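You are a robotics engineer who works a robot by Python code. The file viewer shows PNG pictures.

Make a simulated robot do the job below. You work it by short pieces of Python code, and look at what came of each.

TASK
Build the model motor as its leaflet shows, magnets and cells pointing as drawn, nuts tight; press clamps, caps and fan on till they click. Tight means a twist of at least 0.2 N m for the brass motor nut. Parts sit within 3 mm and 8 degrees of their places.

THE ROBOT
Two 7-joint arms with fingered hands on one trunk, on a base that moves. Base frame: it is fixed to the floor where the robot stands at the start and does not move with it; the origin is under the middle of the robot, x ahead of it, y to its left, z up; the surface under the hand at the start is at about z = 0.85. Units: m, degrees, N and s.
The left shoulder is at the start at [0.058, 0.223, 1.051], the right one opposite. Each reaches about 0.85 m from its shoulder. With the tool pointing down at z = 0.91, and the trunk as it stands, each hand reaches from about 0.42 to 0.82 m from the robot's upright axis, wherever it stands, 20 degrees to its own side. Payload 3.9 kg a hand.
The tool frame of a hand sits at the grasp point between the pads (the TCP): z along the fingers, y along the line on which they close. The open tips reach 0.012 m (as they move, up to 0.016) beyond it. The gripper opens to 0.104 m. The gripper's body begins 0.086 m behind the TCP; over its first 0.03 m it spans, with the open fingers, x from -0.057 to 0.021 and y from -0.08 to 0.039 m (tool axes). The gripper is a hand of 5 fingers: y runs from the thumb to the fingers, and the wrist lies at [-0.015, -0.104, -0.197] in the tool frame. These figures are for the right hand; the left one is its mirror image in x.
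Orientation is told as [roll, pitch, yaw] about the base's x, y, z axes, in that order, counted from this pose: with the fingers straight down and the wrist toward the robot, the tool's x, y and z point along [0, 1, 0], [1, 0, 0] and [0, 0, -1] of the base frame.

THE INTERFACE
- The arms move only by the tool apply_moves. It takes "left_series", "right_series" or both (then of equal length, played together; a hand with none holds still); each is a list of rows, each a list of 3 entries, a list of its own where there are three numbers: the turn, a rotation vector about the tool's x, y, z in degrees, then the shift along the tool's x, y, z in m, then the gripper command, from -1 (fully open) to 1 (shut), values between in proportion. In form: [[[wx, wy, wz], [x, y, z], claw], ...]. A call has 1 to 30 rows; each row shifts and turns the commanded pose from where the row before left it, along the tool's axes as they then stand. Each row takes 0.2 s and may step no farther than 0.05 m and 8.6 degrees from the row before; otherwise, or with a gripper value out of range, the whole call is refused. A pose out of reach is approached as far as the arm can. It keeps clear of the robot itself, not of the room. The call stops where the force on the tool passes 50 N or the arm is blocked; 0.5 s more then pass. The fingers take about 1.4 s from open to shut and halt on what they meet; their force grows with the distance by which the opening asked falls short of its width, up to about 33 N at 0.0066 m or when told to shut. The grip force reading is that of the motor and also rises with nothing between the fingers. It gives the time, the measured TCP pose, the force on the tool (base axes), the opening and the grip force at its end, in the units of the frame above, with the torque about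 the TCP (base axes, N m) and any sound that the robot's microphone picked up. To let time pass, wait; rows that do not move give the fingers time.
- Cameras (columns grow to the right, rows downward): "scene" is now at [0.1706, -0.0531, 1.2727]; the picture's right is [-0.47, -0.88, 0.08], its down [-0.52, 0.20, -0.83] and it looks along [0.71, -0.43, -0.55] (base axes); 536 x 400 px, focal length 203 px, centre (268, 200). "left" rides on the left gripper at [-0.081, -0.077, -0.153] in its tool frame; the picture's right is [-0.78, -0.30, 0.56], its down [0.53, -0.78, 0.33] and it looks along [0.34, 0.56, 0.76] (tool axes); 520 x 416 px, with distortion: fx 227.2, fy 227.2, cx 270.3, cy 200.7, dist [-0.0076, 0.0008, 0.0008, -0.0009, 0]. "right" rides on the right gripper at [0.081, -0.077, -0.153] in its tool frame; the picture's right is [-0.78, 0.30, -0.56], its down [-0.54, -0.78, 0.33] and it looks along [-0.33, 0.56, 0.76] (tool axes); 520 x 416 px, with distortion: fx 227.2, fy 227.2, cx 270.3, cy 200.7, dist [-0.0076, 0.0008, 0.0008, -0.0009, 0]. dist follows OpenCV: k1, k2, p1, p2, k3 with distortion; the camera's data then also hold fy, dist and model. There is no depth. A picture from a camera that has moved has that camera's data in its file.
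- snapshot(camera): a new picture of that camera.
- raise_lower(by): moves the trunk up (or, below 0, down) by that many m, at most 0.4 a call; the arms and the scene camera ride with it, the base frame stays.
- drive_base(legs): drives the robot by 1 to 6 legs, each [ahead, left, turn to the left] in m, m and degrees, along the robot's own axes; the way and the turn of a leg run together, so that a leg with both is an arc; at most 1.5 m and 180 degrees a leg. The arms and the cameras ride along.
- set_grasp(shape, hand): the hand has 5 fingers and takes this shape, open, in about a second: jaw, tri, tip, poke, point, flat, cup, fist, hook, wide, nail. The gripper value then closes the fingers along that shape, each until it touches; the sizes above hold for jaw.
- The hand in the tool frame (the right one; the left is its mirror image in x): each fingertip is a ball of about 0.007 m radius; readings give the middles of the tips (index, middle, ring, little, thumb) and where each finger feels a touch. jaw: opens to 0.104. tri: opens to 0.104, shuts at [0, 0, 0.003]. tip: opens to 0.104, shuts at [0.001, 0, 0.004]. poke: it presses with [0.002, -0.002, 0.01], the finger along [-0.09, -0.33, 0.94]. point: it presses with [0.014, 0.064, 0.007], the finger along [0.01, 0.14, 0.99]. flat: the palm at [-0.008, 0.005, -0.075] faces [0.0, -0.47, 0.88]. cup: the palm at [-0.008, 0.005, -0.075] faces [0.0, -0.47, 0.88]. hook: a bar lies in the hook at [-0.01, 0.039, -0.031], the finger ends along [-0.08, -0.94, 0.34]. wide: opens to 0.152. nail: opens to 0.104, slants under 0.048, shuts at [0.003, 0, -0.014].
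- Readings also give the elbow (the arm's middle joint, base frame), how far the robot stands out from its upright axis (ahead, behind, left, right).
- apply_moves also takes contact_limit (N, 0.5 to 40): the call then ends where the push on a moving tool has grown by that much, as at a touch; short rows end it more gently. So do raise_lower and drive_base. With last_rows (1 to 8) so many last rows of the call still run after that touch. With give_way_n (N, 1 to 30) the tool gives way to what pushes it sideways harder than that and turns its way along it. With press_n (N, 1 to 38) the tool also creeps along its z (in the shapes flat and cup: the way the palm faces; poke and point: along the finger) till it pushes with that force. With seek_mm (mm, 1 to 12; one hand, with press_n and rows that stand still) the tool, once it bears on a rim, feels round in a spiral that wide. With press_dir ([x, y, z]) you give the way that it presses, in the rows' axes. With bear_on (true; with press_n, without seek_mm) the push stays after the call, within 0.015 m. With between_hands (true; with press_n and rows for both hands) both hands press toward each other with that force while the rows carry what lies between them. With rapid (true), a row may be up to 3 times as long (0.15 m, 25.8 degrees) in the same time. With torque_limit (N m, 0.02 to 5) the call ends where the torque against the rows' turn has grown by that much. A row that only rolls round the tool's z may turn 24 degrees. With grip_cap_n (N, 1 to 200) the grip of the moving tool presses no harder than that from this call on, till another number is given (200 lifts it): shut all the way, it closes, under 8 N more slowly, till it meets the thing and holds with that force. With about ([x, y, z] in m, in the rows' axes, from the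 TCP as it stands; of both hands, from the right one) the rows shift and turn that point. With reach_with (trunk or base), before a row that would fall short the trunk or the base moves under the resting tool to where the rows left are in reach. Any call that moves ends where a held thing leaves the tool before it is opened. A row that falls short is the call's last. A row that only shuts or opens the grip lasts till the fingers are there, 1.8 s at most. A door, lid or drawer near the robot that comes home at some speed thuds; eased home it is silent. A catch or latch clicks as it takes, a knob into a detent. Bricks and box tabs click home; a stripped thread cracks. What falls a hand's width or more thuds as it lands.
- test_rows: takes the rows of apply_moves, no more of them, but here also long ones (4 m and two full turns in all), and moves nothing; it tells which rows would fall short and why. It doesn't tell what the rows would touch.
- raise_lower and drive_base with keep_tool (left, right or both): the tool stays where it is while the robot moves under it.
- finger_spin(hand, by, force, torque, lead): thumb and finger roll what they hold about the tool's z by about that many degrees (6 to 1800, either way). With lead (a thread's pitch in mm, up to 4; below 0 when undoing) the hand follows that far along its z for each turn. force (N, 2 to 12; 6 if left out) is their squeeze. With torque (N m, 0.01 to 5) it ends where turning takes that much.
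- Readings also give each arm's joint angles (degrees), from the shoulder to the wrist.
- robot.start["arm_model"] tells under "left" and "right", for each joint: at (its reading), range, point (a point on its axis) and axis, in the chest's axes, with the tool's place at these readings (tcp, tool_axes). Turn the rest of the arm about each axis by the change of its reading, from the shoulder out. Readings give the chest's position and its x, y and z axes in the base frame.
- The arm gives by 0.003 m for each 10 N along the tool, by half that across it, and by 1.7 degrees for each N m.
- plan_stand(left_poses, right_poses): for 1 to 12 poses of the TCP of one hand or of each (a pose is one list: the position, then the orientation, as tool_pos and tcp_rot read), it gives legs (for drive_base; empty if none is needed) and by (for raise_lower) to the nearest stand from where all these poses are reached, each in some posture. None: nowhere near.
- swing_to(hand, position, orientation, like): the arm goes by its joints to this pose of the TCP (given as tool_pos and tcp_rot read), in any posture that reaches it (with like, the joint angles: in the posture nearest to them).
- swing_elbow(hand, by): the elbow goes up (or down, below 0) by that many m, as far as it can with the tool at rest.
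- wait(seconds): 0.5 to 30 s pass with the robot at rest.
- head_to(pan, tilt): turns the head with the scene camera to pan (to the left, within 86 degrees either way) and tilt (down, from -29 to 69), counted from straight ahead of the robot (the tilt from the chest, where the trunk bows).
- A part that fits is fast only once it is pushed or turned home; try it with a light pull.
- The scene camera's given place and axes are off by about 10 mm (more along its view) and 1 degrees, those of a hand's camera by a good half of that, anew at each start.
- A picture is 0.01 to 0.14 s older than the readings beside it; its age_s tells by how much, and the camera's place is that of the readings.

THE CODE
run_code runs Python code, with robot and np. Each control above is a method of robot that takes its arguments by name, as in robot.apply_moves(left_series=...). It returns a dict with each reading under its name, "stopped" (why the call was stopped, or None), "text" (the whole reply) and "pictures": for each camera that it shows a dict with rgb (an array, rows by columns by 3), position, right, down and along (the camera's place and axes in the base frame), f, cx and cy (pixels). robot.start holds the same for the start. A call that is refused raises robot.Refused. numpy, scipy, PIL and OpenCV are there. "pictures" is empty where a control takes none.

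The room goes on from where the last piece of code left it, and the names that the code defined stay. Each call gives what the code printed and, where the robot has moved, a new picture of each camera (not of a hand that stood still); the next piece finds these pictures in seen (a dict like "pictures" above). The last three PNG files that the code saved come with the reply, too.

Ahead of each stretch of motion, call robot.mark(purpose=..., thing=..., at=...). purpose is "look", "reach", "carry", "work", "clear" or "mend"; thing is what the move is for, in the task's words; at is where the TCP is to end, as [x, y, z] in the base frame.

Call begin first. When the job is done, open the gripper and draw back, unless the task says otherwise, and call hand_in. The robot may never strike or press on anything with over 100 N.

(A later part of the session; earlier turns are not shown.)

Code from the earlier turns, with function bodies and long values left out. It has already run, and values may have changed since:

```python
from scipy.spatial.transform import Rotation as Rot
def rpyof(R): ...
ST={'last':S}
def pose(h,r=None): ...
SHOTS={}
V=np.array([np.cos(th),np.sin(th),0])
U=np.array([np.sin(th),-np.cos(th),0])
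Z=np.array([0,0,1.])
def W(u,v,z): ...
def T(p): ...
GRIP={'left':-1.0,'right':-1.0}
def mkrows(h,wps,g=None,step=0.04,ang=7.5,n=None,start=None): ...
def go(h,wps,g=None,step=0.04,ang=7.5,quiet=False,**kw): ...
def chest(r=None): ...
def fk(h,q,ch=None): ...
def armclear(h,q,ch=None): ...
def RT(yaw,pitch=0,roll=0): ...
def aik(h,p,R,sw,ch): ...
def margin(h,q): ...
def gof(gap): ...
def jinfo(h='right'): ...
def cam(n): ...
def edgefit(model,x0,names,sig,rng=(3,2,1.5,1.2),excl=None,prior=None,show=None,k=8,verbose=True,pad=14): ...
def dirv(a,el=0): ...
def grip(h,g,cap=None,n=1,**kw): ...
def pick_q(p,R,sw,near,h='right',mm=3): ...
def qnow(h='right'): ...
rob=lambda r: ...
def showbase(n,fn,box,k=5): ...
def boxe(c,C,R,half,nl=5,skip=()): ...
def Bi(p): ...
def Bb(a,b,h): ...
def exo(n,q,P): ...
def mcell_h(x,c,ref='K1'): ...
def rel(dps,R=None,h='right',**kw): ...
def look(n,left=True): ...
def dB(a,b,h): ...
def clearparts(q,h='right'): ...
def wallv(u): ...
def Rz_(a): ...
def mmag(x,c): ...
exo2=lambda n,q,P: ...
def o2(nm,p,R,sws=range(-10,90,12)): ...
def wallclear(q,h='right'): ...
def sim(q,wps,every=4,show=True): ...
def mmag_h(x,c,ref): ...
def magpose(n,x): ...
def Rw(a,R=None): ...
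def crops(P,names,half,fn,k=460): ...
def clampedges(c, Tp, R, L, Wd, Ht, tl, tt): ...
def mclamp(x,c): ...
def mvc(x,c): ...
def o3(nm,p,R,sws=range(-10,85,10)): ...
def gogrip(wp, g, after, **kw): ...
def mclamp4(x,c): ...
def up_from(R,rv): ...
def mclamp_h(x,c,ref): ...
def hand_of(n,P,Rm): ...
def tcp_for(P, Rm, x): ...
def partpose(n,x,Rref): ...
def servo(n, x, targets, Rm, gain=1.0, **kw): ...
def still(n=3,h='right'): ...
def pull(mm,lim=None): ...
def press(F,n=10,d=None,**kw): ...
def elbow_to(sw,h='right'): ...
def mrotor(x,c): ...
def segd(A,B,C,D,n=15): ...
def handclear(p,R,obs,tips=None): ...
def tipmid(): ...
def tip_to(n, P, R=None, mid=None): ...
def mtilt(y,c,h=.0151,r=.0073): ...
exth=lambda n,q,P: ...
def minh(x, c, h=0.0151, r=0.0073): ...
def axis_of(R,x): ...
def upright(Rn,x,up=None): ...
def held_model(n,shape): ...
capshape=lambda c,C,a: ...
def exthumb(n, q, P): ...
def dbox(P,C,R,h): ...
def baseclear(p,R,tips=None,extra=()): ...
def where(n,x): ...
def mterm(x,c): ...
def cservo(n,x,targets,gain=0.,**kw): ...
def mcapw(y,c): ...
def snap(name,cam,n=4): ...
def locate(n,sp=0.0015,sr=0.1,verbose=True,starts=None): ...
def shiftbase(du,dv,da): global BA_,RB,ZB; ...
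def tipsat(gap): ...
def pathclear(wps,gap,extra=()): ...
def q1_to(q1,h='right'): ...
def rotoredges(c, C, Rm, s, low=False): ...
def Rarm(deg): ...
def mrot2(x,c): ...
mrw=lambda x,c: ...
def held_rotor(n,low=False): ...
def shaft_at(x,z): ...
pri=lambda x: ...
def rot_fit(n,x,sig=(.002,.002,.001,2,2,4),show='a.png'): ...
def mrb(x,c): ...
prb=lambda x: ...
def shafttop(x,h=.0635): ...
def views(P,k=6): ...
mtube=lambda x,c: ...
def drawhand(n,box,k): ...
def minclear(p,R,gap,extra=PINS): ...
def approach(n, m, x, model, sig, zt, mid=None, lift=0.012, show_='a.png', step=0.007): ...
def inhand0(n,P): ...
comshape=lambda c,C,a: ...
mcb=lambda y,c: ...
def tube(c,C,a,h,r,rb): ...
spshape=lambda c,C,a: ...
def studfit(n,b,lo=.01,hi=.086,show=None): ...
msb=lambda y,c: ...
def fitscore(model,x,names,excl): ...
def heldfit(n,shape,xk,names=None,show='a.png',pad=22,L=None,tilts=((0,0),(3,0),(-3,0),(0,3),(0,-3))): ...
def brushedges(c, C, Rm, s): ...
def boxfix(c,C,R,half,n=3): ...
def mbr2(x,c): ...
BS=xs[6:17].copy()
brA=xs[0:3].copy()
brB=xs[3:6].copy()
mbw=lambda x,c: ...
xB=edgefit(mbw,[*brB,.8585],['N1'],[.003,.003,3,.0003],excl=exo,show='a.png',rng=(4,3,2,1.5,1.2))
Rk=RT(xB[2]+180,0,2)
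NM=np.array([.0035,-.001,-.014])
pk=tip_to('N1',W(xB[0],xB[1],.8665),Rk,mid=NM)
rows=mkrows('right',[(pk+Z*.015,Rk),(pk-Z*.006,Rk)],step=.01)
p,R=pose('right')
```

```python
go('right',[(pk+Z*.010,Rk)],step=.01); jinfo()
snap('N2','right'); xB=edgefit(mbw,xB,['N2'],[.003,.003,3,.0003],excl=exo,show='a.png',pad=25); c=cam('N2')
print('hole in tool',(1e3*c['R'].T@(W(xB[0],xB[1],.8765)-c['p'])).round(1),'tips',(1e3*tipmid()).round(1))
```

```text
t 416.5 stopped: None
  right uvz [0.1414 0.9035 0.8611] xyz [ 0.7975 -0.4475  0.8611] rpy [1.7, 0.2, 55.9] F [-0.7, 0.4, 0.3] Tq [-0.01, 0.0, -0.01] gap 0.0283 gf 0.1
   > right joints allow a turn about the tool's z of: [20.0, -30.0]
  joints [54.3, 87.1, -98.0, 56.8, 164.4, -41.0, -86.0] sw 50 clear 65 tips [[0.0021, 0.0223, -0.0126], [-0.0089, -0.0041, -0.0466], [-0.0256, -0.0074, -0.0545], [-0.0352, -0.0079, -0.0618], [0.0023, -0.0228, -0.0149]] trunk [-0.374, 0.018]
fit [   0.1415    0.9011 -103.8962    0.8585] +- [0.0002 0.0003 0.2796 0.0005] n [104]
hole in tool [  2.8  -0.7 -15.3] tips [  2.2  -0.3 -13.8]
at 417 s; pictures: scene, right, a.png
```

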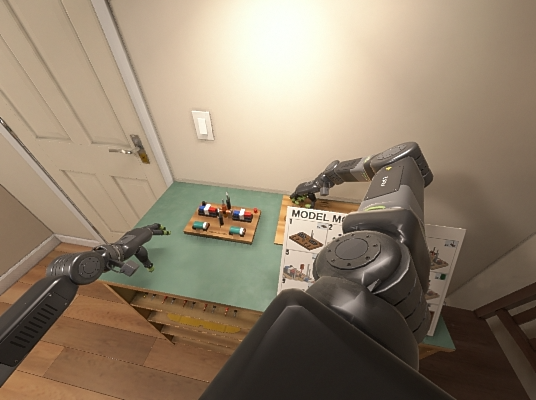

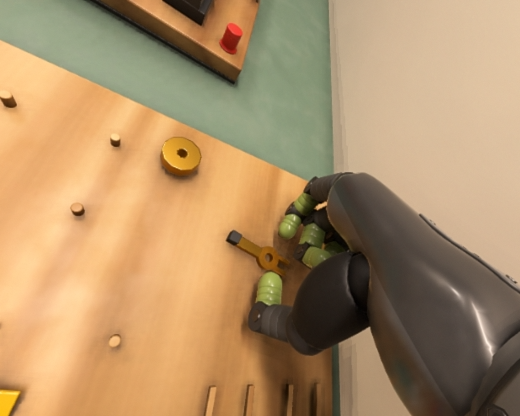

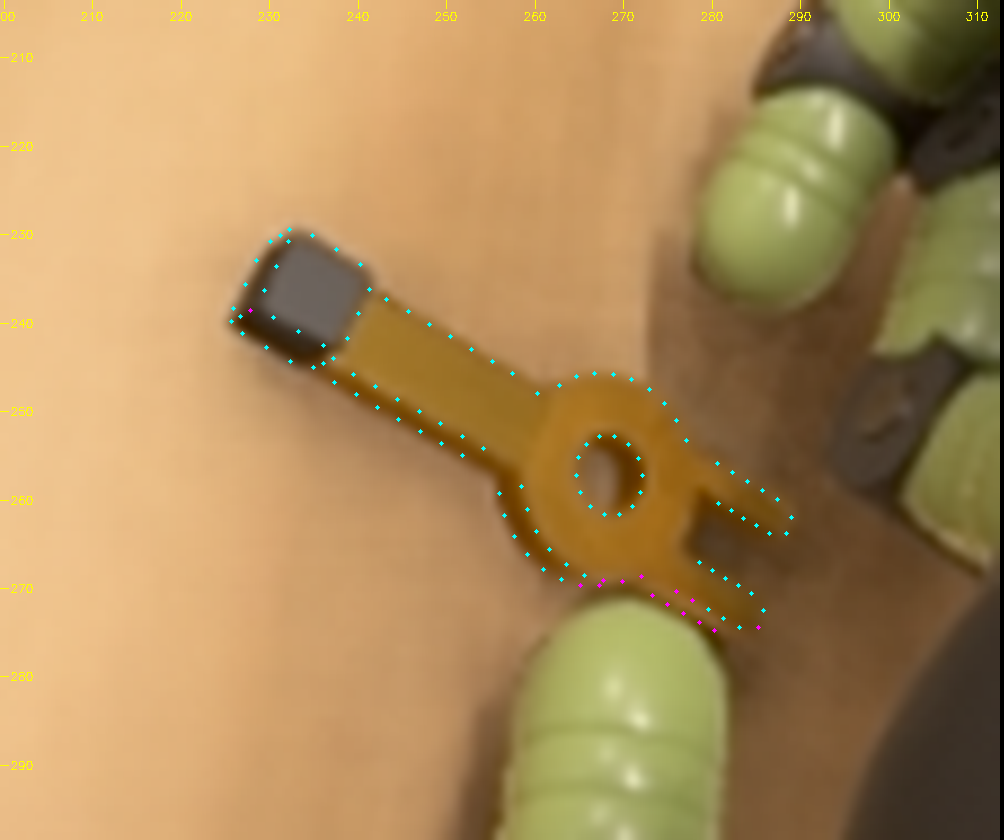

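```python
p,R=pose('right')
for sw in (52,53,54,55,57):
    q2=pick_q(p,R,sw,qnow(),'right',-5); print(sw,q2.round(),round(fk('right',q2)[2][3][2]-fk('right',qnow())[2][3][2],4)); q3=sim(q2,[(p-Z*.013,R)],show=False)
```

```text
52 [ 39.  86. -81.  55. 162. -42. -85.] -0.0073
   err 0.0007 min leaf 51 wall 37 margin 0 end [ 38  84 -82  53 164 -42 -87] sw 51
53 [ 33.  86. -74.  55. 161. -42. -84.] -0.009
   err 0.0000 min leaf 49 wall 37 margin 2 end [ 32  84 -75  53 162 -42 -86] sw 52
54 [ 27.  86. -68.  55. 159. -42. -84.] -0.0107
   err 0.0000 min leaf 47 wall 37 margin 4 end [ 27  84 -68  53 160 -42 -85] sw 54
55 [ 22.  86. -61.  55. 158. -42. -83.] -0.0124
   err 0.0000 min leaf 44 wall 37 margin 6 end [ 21  84 -61  53 158 -42 -84] sw 55
57 [ 13.  85. -50.  55. 155. -43. -82.] -0.0158
   err 0.0000 min leaf 39 wall 37 margin 9 end [ 13  83 -50  53 155 -43 -83] sw 58
at 417 s; pictures: none, as the robot has not moved
```

```python
elbow_to(54.5)
snap('N3','right'); xB=edgefit(mbw,xB,['N3'],[.003,.003,3,.0003],excl=exo); NM=np.array([.0035,-.0008,-.014])
p1=tip_to('N3',W(xB[0],xB[1],.8665),mid=NM); R=pose('right')[1]; print((1e3*(p1-pose('right')[0])).round(1))
r=go('right',[(p1+Z*.005,R),(p1-Z*.006,R)],step=.003,contact_limit=2.5); r=press(3,4); jinfo()
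snap('N4','right'); xB=edgefit(mbw,xB,['N4'],[.003,.003,3,.0003],excl=exo,show='a.png',pad=25); c=cam('N4')
print('hole in tool',(1e3*c['R'].T@(W(xB[0],xB[1],.8585)-c['p'])).round(1),'tips',(1e3*tipmid()).round(1))
```

```text
elbow by -0.007 [ 18.  87. -58.  57. 158. -42. -83.]
t 417.3 stopped: None
  right uvz [0.1415 0.9036 0.8615] xyz [ 0.7976 -0.4476  0.8615] rpy [1.7, 0.2, 55.9] F [0.2, -0.3, 0.2] Tq [0.01, 0.03, -0.02] gap 0.0283 gf 0.1
  joints [54.3, 87.1, -98.0, 56.8, 164.4, -41.0, -86.0] sw 50 clear 65 tips [[0.0021, 0.0223, -0.0126], [-0.0089, -0.0041, -0.0466], [-0.0256, -0.0074, -0.0545], [-0.0352, -0.0079, -0.0618], [0.0023, -0.0228, -0.0149]] trunk [-0.372, 0.02]
fit [   0.1414    0.9012 -103.839     0.8584] +- [0.0002 0.0003 0.2906 0.0005] n [102]
[ 0.7 -0.1 -9.1]
t 419.2 stopped: stopped in row 7 (right hand): the force on the tool changed by as much as was asked; the commanded pose now lies on the row's line, as far along as the tool got
  right uvz [0.1407 0.9055 0.8513] xyz [ 0.7997 -0.4475  0.8513] rpy [1.7, 0.1, 55.9] F [-0.3, 0.1, 0.6] Tq [0.02, 0.01, -0.01] gap 0.0284 gf 0.0
   > right_touch: [[0.0057, 0.0186, -0.0055], -, -, -, -]
   > right joints allow a turn about the tool's z of: [20.0, -30.0]
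   > stopped in row 7 (right hand): the force on the tool changed by as much as was asked; the commanded pose now lies on the row's line, as far along as the tool got
t 420.2 stopped: None
  right uvz [0.1407 0.905  0.8508] xyz [ 0.7992 -0.4473  0.8508] rpy [1.7, -0.1, 55.8] F [1.0, -0.2, 3.5] Tq [0.02, -0.03, 0.02] gap 0.0286 gf 0.1
   > left_mean force: [-0.32, -0.19, -0.43]
   > right_mean force: [0.49, 0.11, 2.53]
   > right_touch: [[0.0058, 0.018, -0.0075], -, -, -, -]
   > right joints allow a turn about the tool's z of: [20.0, -30.0]
  joints [39.5, 85.4, -83.2, 54.5, 164.6, -41.4, -87.1] sw 51 clear 56 tips [[0.0019, 0.0223, -0.0137], [-0.0089, -0.0041, -0.0466], [-0.0256, -0.0074, -0.0545], [-0.0352, -0.0079, -0.0618], [0.0023, -0.0228, -0.0149]] trunk [-0.372, 0.02]
fit [   0.1406    0.9019 -103.679     0.8584] +- [0.0002 0.0003 0.2749 0.0005] n [101]
hole in tool [ 3.3 -0.6 -7.6] tips [  2.1  -0.3 -14.3]
at 420 s; pictures: scene, right, a.png
```

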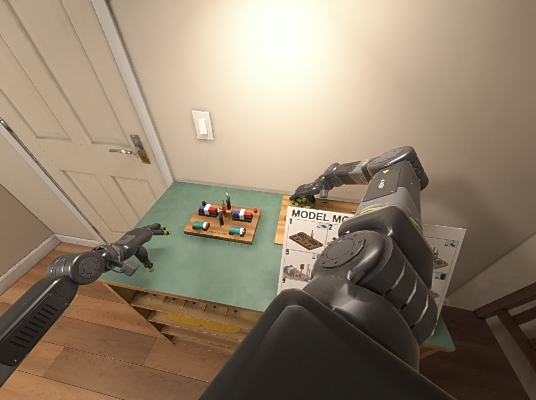

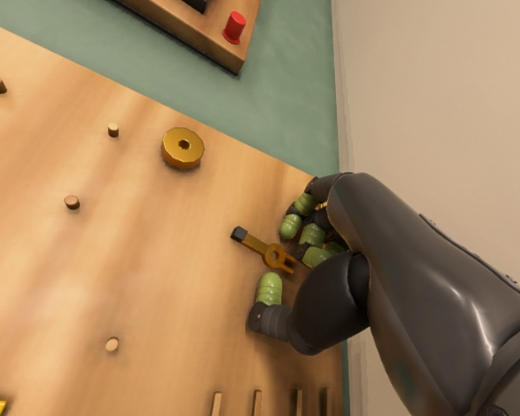

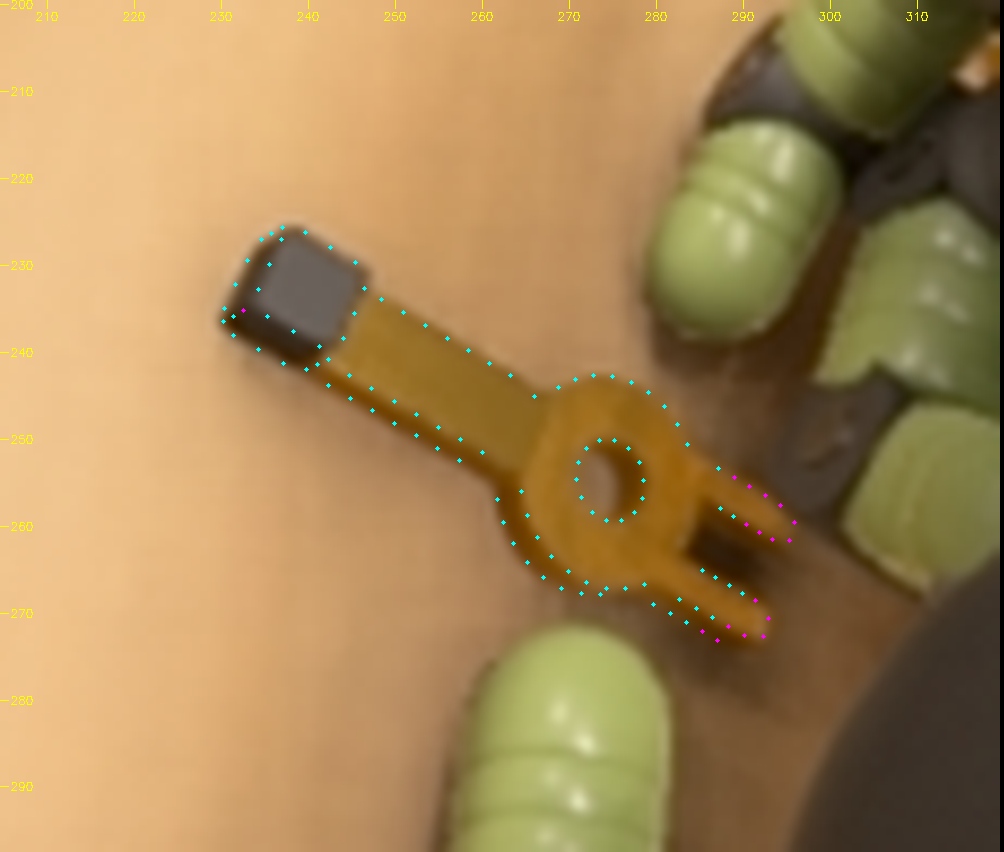

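```python
GRIP['right']=1; r=press(3,9,grip_cap_n=5); jinfo()
snap('N5','right'); c=cam('N5')
mbt=lambda x,c: brushedges(c,W(x[0],x[1],x[3]),Rarm(x[2])@Rot.from_rotvec([x[4],x[5],0],degrees=True).as_matrix(),BS)
y=edgefit(mbt,[*xB,0,0],['N5'],[.003,.003,6,.001,5,3],excl=exthumb,show='a.png',pad=25,rng=(4,3,2,1.5,1.2))
print('hole in tool',(1e3*c['R'].T@(W(y[0],y[1],y[3])-c['p'])).round(1))
```

```text
t 422.3 stopped: None
  right uvz [0.1424 0.9043 0.851 ] xyz [ 0.7979 -0.4487  0.851 ] rpy [1.8, 0.1, 56.0] F [-0.1, 0.4, 3.6] Tq [-0.01, 0.02, 0.0] gap 0.0131 gf 4.7
   > left_mean force: [0.05, -0.06, -0.05]
   > right_mean force: [0.07, -0.04, 3.26]
   > right_touch: [[0.0056, 0.0091, -0.0105], -, -, -, [0.0046, -0.0095, -0.0113]]
   > right joints allow a turn about the tool's z of: [20.0, -30.0]
  joints [39.5, 85.5, -83.3, 54.5, 164.6, -41.4, -87.1] sw 51 clear 57 tips [[0.0029, 0.0137, -0.0149], [-0.0093, -0.0025, -0.0559], [-0.0247, -0.0071, -0.063], [-0.036, -0.0075, -0.0688], [0.0018, -0.0139, -0.0151]] trunk [-0.372, 0.02]
fit [   0.142     0.9005 -105.5654    0.8589   -0.7968    0.717 ] +- [0.0004 0.0007 0.7187 0.0012 2.1863 1.6049] n [78]
hole in tool [ 4.  -0.4 -7.7]
at 422 s; pictures: scene, right, a.png
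```

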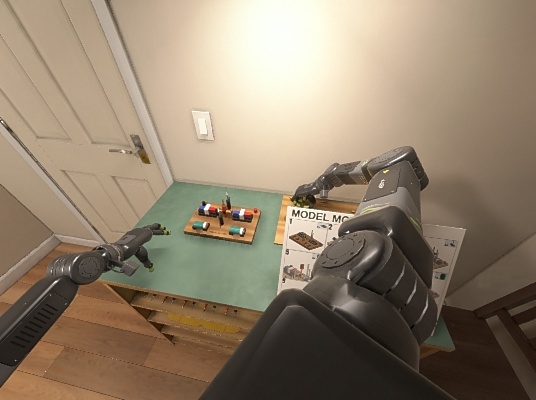

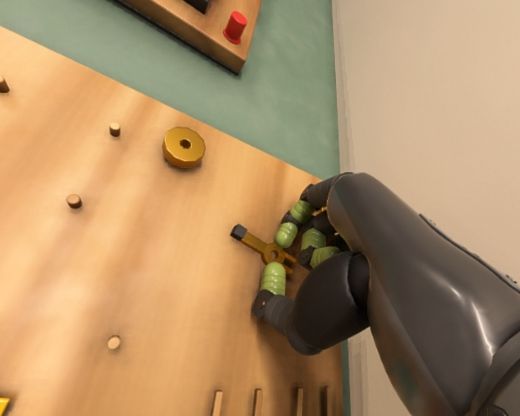

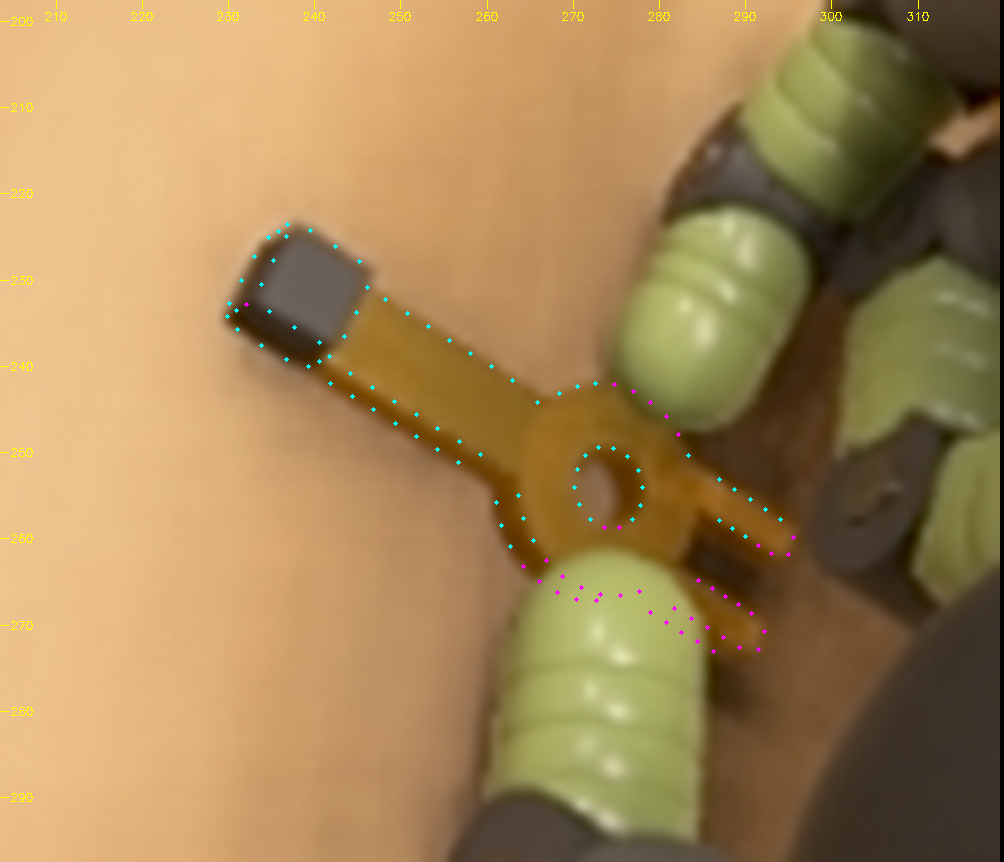

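```python
robot.mark(purpose='carry',thing='brush',at=Bb(0,.046,.04).tolist())
xb_=hand_of('N5',W(y[0],y[1],y[3]),Rarm(y[2])); print(xb_)
r=rel([Z*.008,Z*.016],step=.008); jinfo()
snap('N6','right')
def held_brush(n):
    p,R=cam(n)['p'],cam(n)['R']; return lambda x,c: brushedges(c,p+R@x[:3],up_from(R,x[3:6]),BS)
x2=edgefit(held_brush('N6'),xb_,['N6'],[.002,.002,.001,6,6,6],excl=exthumb,show='a.png',pad=25,rng=(4,3,2,1.5,1.2)); print(x2-xb_)
```

```text
[  0.004   -0.0004  -0.0077   1.3033  -1.5079 -88.0282]
t 423.5 stopped: None
  right uvz [0.1412 0.9039 0.8661] xyz [ 0.798  -0.4474  0.8661] rpy [1.8, 0.2, 56.0] F [0.1, -0.2, 0.1] Tq [0.01, -0.01, -0.01] gap 0.0118 gf 3.3
   > right_touch: [[0.0055, 0.008, -0.0068], -, -, -, [0.0052, -0.0104, -0.008]]
   > right joints allow a turn about the tool's z of: [20.0, -30.0]
  joints [40.6, 87.6, -82.5, 57.1, 161.6, -41.5, -84.3] sw 52 clear 65 tips [[0.0028, 0.0123, -0.0143], [-0.0089, -0.0045, -0.0538], [-0.0251, -0.0057, -0.0618], [-0.0362, -0.0073, -0.0674], [0.0018, -0.0139, -0.0151]] trunk [-0.372, 0.02]
fit [  0.0058  -0.0014  -0.006    4.5694  -5.2274 -92.4848] +- [0.0006 0.0005 0.0011 2.9314 2.8375 0.8255] n [71]
[ 0.0018 -0.001   0.0018  3.2661 -3.7195 -4.4565]
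at 424 s; pictures: scene, right, a.png
```

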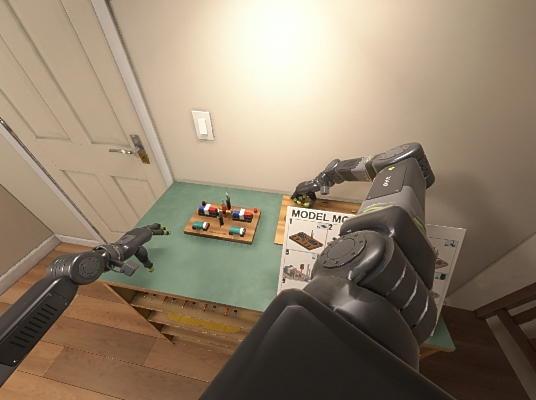

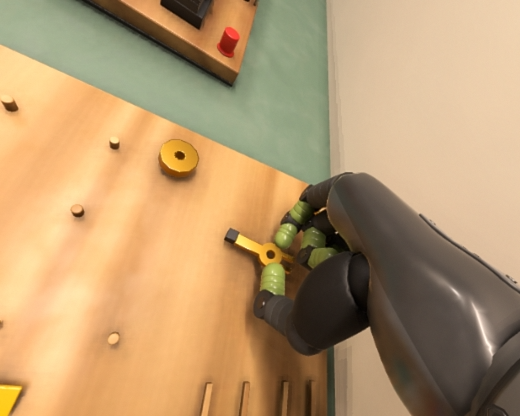

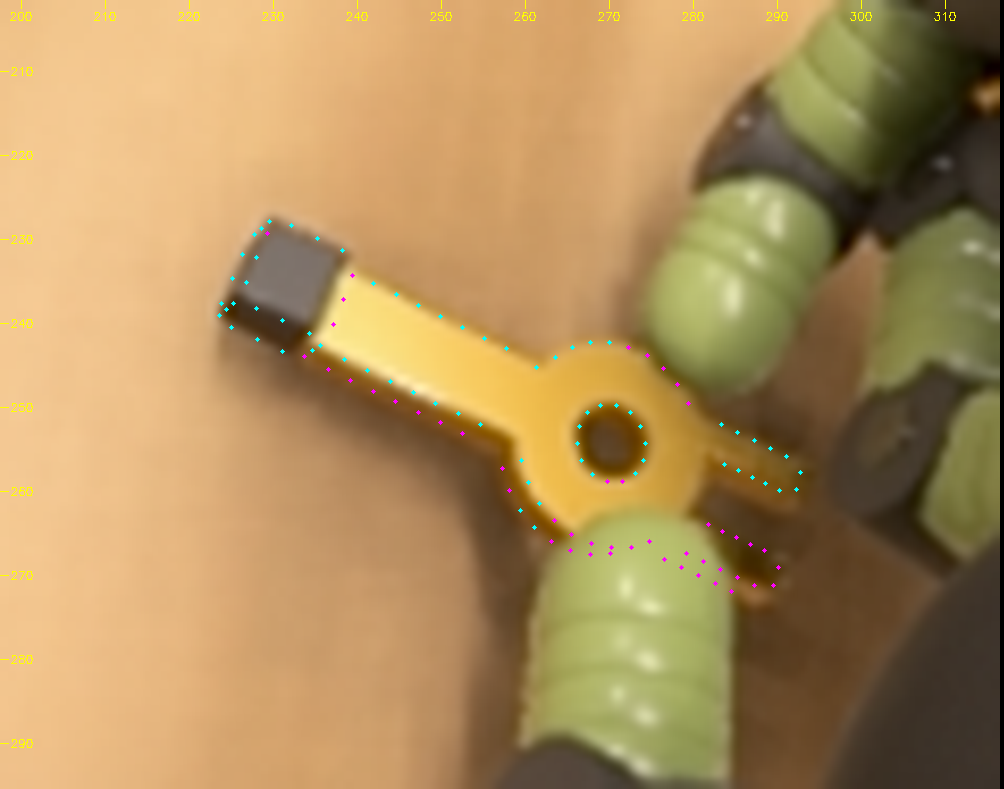

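```python
def brushpose(x0,droop=0,roll=0,yaw=0,dp=(0,0,0)):
    Rm=up_from(np.eye(3),x0[3:6])@Rot.from_euler('zyx',[yaw,droop,roll],degrees=True).as_matrix(); C=x0[:3]+np.array(dp)+up_from(np.eye(3),x0[3:6])[:,2]*.002-Rm[:,2]*.002
    return np.r_[C,Rot.from_matrix(Rm@np.array([[0,1,0],[1,0,0],[0,0,-1.]]).T).as_rotvec(degrees=True)]
def brushfit(n,x0,names=None,starts=((0,0,0),),show='a.png',sig=(.002,.002,.002,8,8,6),dp=(0,0,0)):
    names=names or [n]; m=held_brush(n); best=None
    for st in starts:
        x=edgefit(m,brushpose(x0,*st,dp=dp),names,sig,excl=exthumb,verbose=False,rng=(3,2,1.5,1.2)); sc=fitscore(m,x,names,exthumb)
        if best is None or sc>best[0]: best=(sc,x)
    x=edgefit(m,best[1],names,sig,excl=exthumb,rng=(1.2,1),show=show,pad=20); c=cam(n); Rm=up_from(c['R'],x[3:6]); C=c['p']+c['R']@x[:3]
    print('  score %.0f'%best[0],'hole',T(C).round(4),(1e3*Bi(C)).round(1),'heading(table) %.1f'%np.degrees(np.arctan2(Rm[:,0]@V,Rm[:,0]@U)),'droop %.1f roll %.1f'%(-np.degrees(np.arcsin(Rm[2,0])),np.degrees(np.arcsin(Rm[2,1]))),'carbon end z %.4f'%(C+Rm[:,0]*.036)[2]); return x
x2=brushfit('N6',xb_,starts=[(d,0,4) for d in (5,10,15,20,25)],dp=(.001,-.001,.002))
```

```text
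fit [  0.0048  -0.001   -0.005   12.3796 -10.8638 -88.4276] +- [0.0004 0.0005 0.001  2.5485 2.384  1.0805] n [73]
  score 61 hole [0.141  0.8992 0.8713] [306.1 120.7  -1.4] heading(table) -104.5 droop 13.1 roll 1.1 carbon end z 0.8631
at 424 s; pictures: a.png
```

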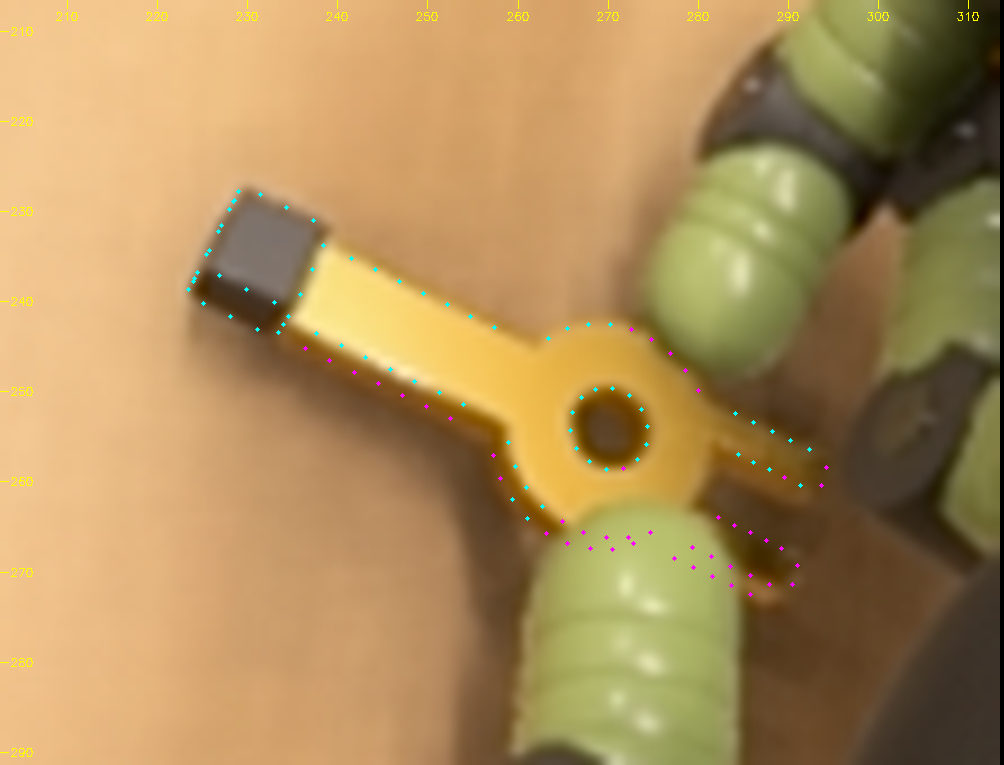

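```python
robot.mark(purpose='mend',thing='brush',at=(pk+V*.013).tolist())
r=rel([-Z*.018],step=.003,contact_limit=1.5)
grip('right',gof(.027)); rel([Z*.005],step=.005)
snap('N7','right'); xB=edgefit(mbw,[xB[0],xB[1]-.001,-104,.8585],['N7'],[.003,.003,5,.0003],excl=exo,show='a.png',pad=25,rng=(5,4,3,2,1.5,1.2)); jinfo()
```

```text
t 425.5 stopped: stopped in row 8 (right hand): the force on the tool changed by as much as was asked; the commanded pose now lies on the row's line, as far along as the tool got
  right uvz [0.1419 0.9042 0.8521] xyz [ 0.798  -0.4482  0.8521] rpy [1.8, 0.2, 56.0] F [-0.2, 0.1, -0.4] Tq [0.0, -0.03, -0.01] gap 0.0099 gf 3.2
   > right_touch: [[0.0017, 0.005, -0.0077], -, -, -, [0.0032, -0.0081, -0.0082]]
   > right joints allow a turn about the tool's z of: [20.0, -30.0]
   > stopped in row 8 (right hand): the force on the tool changed by as much as was asked; the commanded pose now lies on the row's line, as far along as the tool got
t 427.0 stopped: None
  right uvz [0.1416 0.9041 0.8524] xyz [ 0.798  -0.4479  0.8524] rpy [1.8, 0.1, 56.0] F [-0.2, 0.4, -0.3] Tq [-0.01, -0.02, 0.02] gap 0.0272 gf 0.0
   > left_mean force: [0.14, -0.08, -0.01]
   > right_mean force: [-0.19, -0.02, 0.06]
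   > right joints allow a turn about the tool's z of: [20.0, -30.0]
  tips [[0.0019, 0.0206, -0.0141], [-0.0089, -0.0038, -0.0469], [-0.0252, -0.0073, -0.0563], [-0.036, -0.0078, -0.0623], [0.0028, -0.0223, -0.0146]]
t 427.7 stopped: None
  right uvz [0.1414 0.9046 0.8582] xyz [ 0.7986 -0.4479  0.8582] rpy [1.8, 0.1, 56.0] F [-0.4, 0.6, -0.1] Tq [-0.01, 0.01, 0.0] gap 0.0272 gf 0.1
   > right joints allow a turn about the tool's z of: [20.0, -30.0]
fit [   0.1422    0.9017 -103.777     0.8585] +- [0.0004 0.0003 0.7127 0.0006] n [61]
  joints [39.5, 86.5, -82.3, 55.9, 162.9, -41.3, -85.6] sw 51 clear 60 tips [[0.0019, 0.0206, -0.0141], [-0.0089, -0.0038, -0.0469], [-0.0252, -0.0073, -0.0563], [-0.036, -0.0078, -0.0623], [0.0028, -0.0223, -0.0146]] trunk [-0.372, 0.02]
at 428 s; pictures: scene, right, a.png
```

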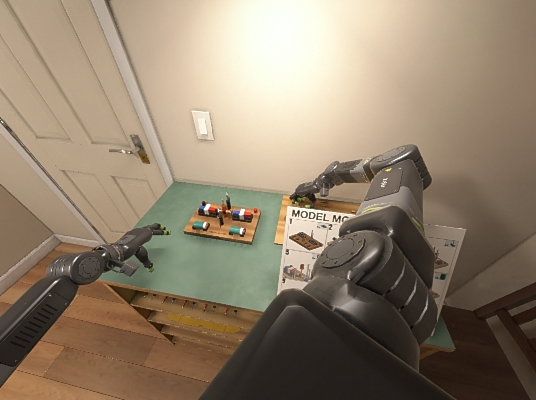

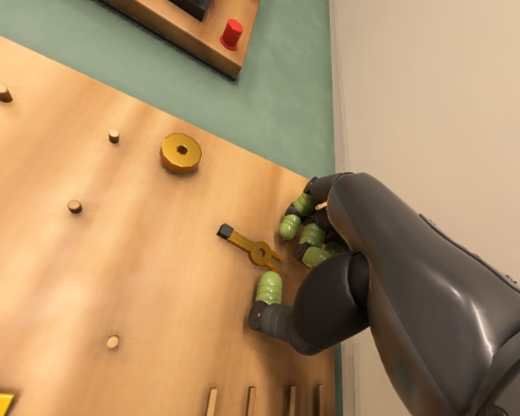

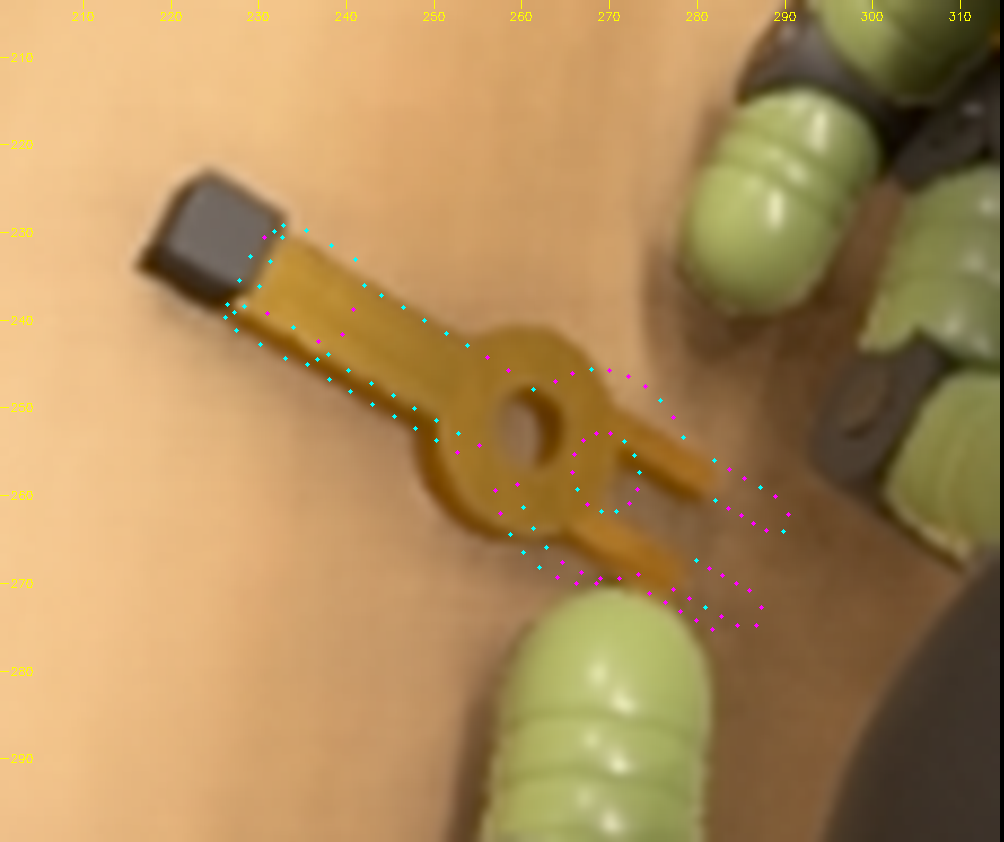

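```python
import inspect
look('W1')
xB=edgefit(mbw,[.140,.894,-104,.8585],['W1'],[.004,.004,8,.0005],excl=exthumb,show='a.png',pad=40,k=5)
from PIL import Image
Image.fromarray(np.asarray(SHOTS['W1']['rgb']).astype('uint8')).resize((1040,832)).save('b.png')
```

```text
  locate W1 rot [-0.01  0.01  0.  ] shift mm [-0.87  0.75 -0.11] n 25 score 17 med|r| 0.26
  locate W1l rot [-0.08  0.05  0.09] shift mm [-0.58  0.72 -0.11] n 249 score 173 med|r| 0.22
fit [   0.1394    0.8942 -104.5756    0.8584] +- [0.0002 0.0003 0.2579 0.0007] n [110]
at 428 s; pictures: a.png, b.png
```

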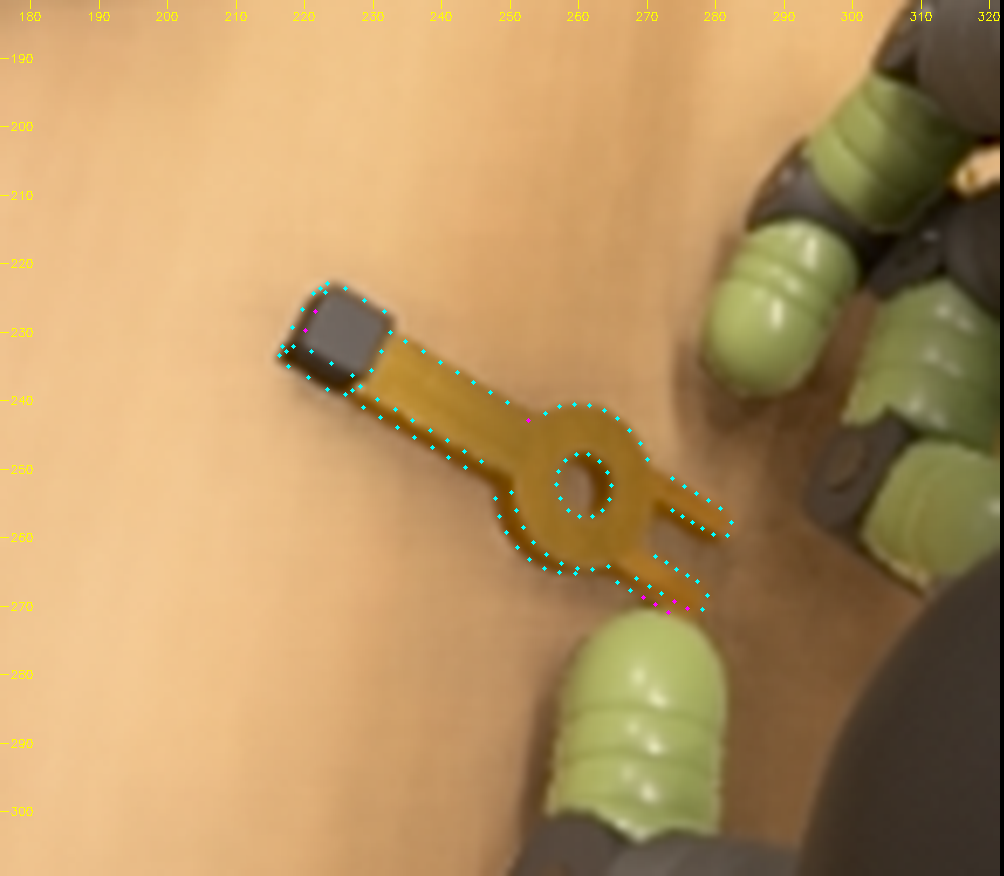

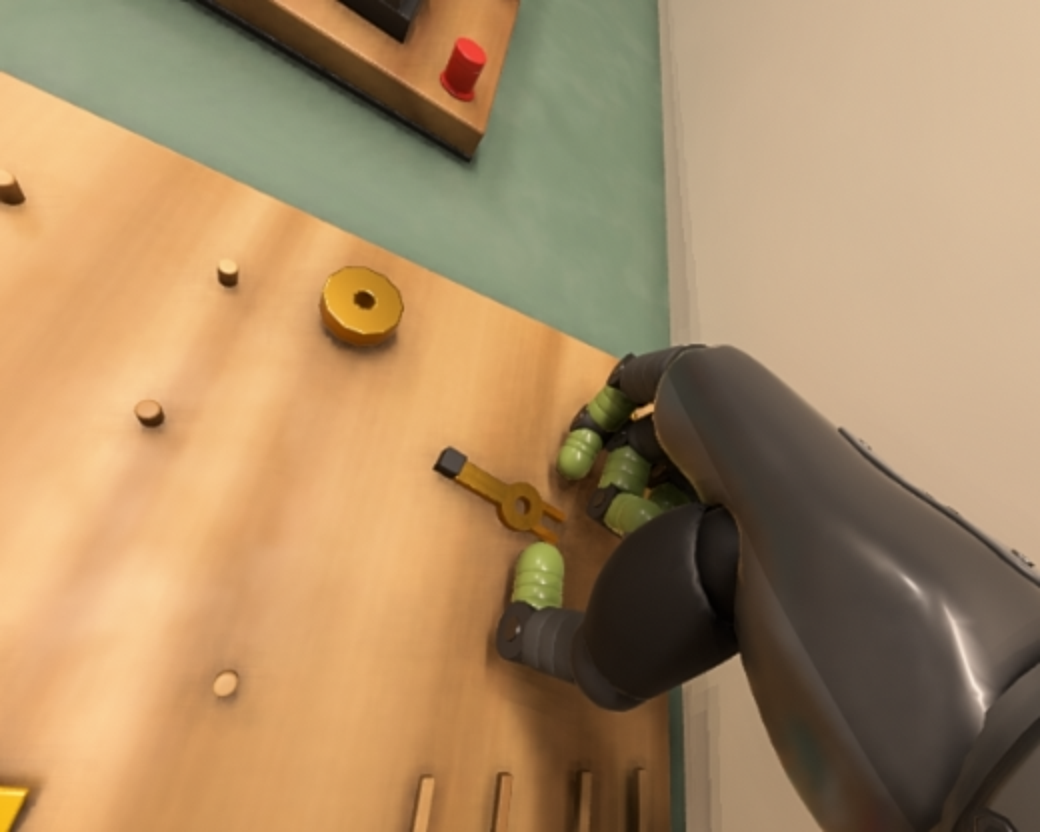

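```python
c=cam('W1'); p,R=pose('right')
hole=W(xB[0],xB[1],.8585); ad=dirv(xB[2])
print('hole in tool',(1e3*c['R'].T@(hole-c['p'])).round(1),'arm dir in tool',(c['R'].T@ad).round(3))
print('tips',np.array(ST['last']['right_fingertips']).round(4), ST['last']['right_opening'] if 'right_opening' in ST['last'] else ST['last'].keys())
print(T(p),T(c['p']), qnow().round())
print('fork pt in tool',(1e3*c['R'].T@(hole-ad*.0135-c['p'])).round(1))
print('Z in tool',c['R'].T@Z)
```

```text
hole in tool [11.1 -1.5 -0.1] arm dir in tool [0.999 0.017 0.031]
tips [[ 0.0019  0.0206 -0.0141]
 [-0.0089 -0.0038 -0.0469]
 [-0.0252 -0.0073 -0.0563]
 [-0.036  -0.0078 -0.0623]
 [ 0.0028 -0.0223 -0.0146]] dict_keys(['stopped', 'text', 'clock', 'left_tool_pos', 'left_tcp_rot', 'left_ft_force', 'left_wrist_torque', 'left_finger_gap', 'left_gripper_force', 'left_shape', 'left_fingertips', 'left_joint angles', 'left_elbow', 'right_tool_pos', 'right_tcp_rot', 'right_ft_force', 'right_wrist_torque', 'right_finger_gap', 'right_gripper_force', 'right_shape', 'right_fingertips', 'right_joint angles', 'right_elbow', "right joints allow a turn about the tool's z of", 'trunk travel left (down, up)', 'robot x, y, heading', 'stands out', 'chest position', 'chest axes', 'head pan, tilt', 'pictures'])
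[0.1414 0.9046 0.8582] [0.1406 0.9054 0.8581] [ 40.  86. -82.  56. 163. -41. -86.]
fork pt in tool [-2.4 -1.7 -0.5]
Z in tool [ 0.0314 -0.0019 -0.9995]
at 428 s; pictures: none, as the robot has not moved
```

```python
robot.mark(purpose='mend',thing='brush',at=(hole-ad*.0128).tolist())
Rn=Rot.from_euler('z',xB[2]+180-76.4+0.0,degrees=True).as_matrix()
yaw_now=(rpyof(c['R'])[2]+20.4); dy=np.degrees(np.arctan2(np.cross(c['R'][:,0],ad)@Z,c['R'][:,0]@ad)); print(yaw_now,dy)
Rn=Rot.from_euler('z',dy,degrees=True).as_matrix()@R
Pf=hole-ad*.0128; 
pt=tip_to('W1',Pf,Rn,mid=np.array([.0024,-.00085,-.0076])); print(T(pt),T(p))
pt1=pt.copy(); pt1[2]=p[2]-.002
go('right',[(pt1,Rn),(pt-Z*.001,Rn)],step=.004,contact_limit=2.5)
r=press(3,4); print(T(pose('right')[0]))
look('W2',left=False)
x2=edgefit(mbw,xB,['W2'],[.004,.004,8,.0005],excl=exthumb,show='a.png',pad=40,k=5); c=cam('W2')
print('fork pt in tool',(1e3*c['R'].T@(W(x2[0],x2[1],.8585)-dirv(x2[2])*.0128-c['p'])).round(1),(c['R'].T@dirv(x2[2])).round(3))
```

```text
76.40080565014497 -0.97300622589683
[0.1432 0.9082 0.8509] [0.1414 0.9046 0.8582]
t 429.6 stopped: stopped in row 5 (right hand): the force on the tool changed by as much as was asked; the commanded pose now lies on the row's line, as far along as the tool got
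  right uvz [0.142  0.9072 0.8515] xyz [ 0.8008 -0.4493  0.8515] rpy [1.9, 0.1, 55.0] F [-0.3, 1.2, 1.5] Tq [0.06, -0.02, 0.02] gap 0.0269 gf 0.1
   > right_touch: [[0.0059, 0.016, -0.007], -, -, -, -]
   > right joints allow a turn about the tool's z of: [20.0, -20.0]
   > stopped in row 5 (right hand): the force on the tool changed by as much as was asked; the commanded pose now lies on the row's line, as far along as the tool got
t 430.6 stopped: None
  right uvz [0.1421 0.9072 0.8515] xyz [ 0.8008 -0.4494  0.8515] rpy [1.9, 0.1, 55.0] F [-0.8, 1.2, 3.4] Tq [0.08, -0.01, 0.02] gap 0.0269 gf 0.1
   > left_mean force: [-0.1, -0.16, 0.12]
   > right_mean force: [-0.24, 0.85, 2.3]
   > right_touch: [[0.0066, 0.0162, -0.0067], -, -, -, -]
   > right joints allow a turn about the tool's z of: [20.0, -20.0]
[0.1421 0.9072 0.8515]
  locate W2 rot [ 0.01  0.   -0.01] shift mm [-0.23  0.15  0.55] n 20 score 13 med|r| 0.22
fit [   0.1387    0.893  -104.5564    0.8588] +- [0.0002 0.0003 0.2444 0.0006] n [113]
fork pt in tool [ 2.1 -0.6 -6.4] [ 0.999 -0.001  0.033]
at 431 s; pictures: scene, right, a.png
```

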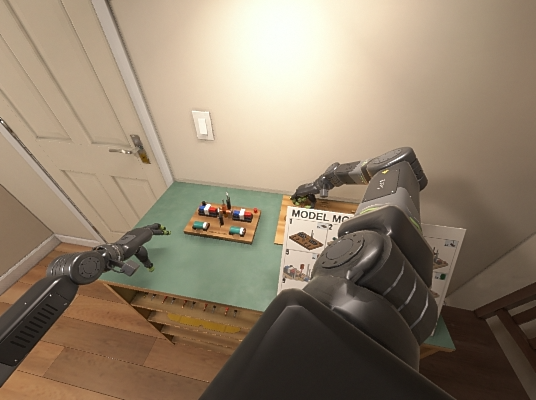

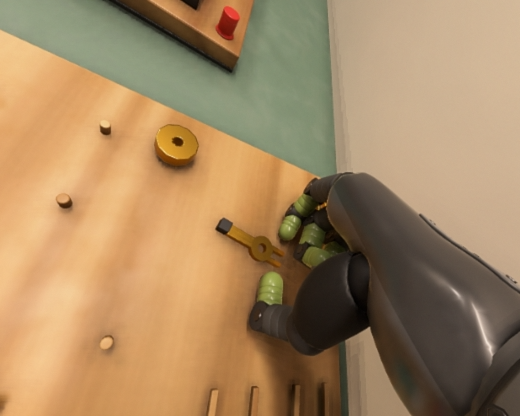

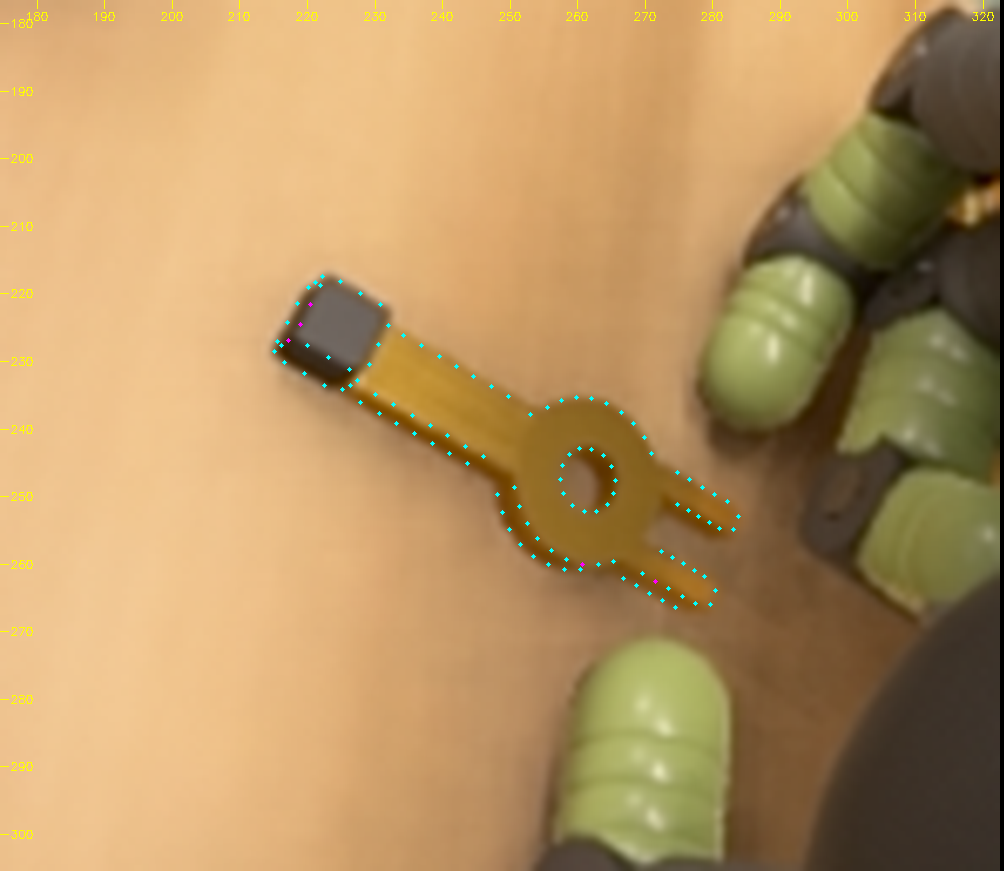

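```python
GRIP['right']=1; r=press(3,9,grip_cap_n=10); print(r['right_fingertips'])
look('W3',left=False); c=cam('W3')
x3=edgefit(mbw,x2,['W3'],[.004,.004,8,.0005],excl=exthumb,show='a.png',pad=40,k=5)
xk=np.r_[c['R'].T@(W(x3[0],x3[1],x3[3])-c['p']),Rot.from_matrix(c['R'].T@Rarm(x3[2])@np.array([[0,1,0],[1,0,0],[0,0,-1.]]).T).as_rotvec(degrees=True)]; print(xk)
xk=brushfit('W3',xk,show='a.png')
```

```text
t 433.1 stopped: None
  right uvz [0.1437 0.9083 0.8506] xyz [ 0.8012 -0.4513  0.8506] rpy [1.9, 0.0, 54.9] F [-0.1, -0.8, 3.5] Tq [0.0, 0.02, -0.02] gap 0.007 gf 10.4
   > left_mean force: [-0.04, -0.11, 0.05]
   > right_mean force: [0.12, -0.2, 3.13]
   > right_touch: [[0.0018, 0.0046, -0.0094], -, -, -, [0.0006, -0.0078, -0.0086]]
   > right joints allow a turn about the tool's z of: [20.0, -20.0]
[[0.0049, 0.0089, -0.014], [-0.008, -0.0027, -0.0579], [-0.0251, -0.006, -0.065], [-0.0362, -0.0065, -0.0698], [0.0031, -0.0144, -0.0153]]
  locate W3 rot [ 0.02  0.   -0.01] shift mm [-0.61  0.03  1.42] n 19 score 13 med|r| 0.17
fit [   0.1405    0.8922 -105.432     0.8591] +- [0.0002 0.0003 0.3254 0.0007] n [90]
[  0.0165  -0.0015  -0.0065   1.504   -1.4966 -89.2696]
fit [  0.0168  -0.0019  -0.0074   1.8624  -0.9885 -89.3685] +- [0.0006 0.0005 0.0011 1.9395 1.9512 0.8407] n [90]
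  score 63 hole [0.1408 0.8918 0.86  ] [305.8 113.3 -12.8] heading(table) -105.3 droop -0.1 roll 0.6 carbon end z 0.8600
at 433 s; pictures: scene, right, a.png
```

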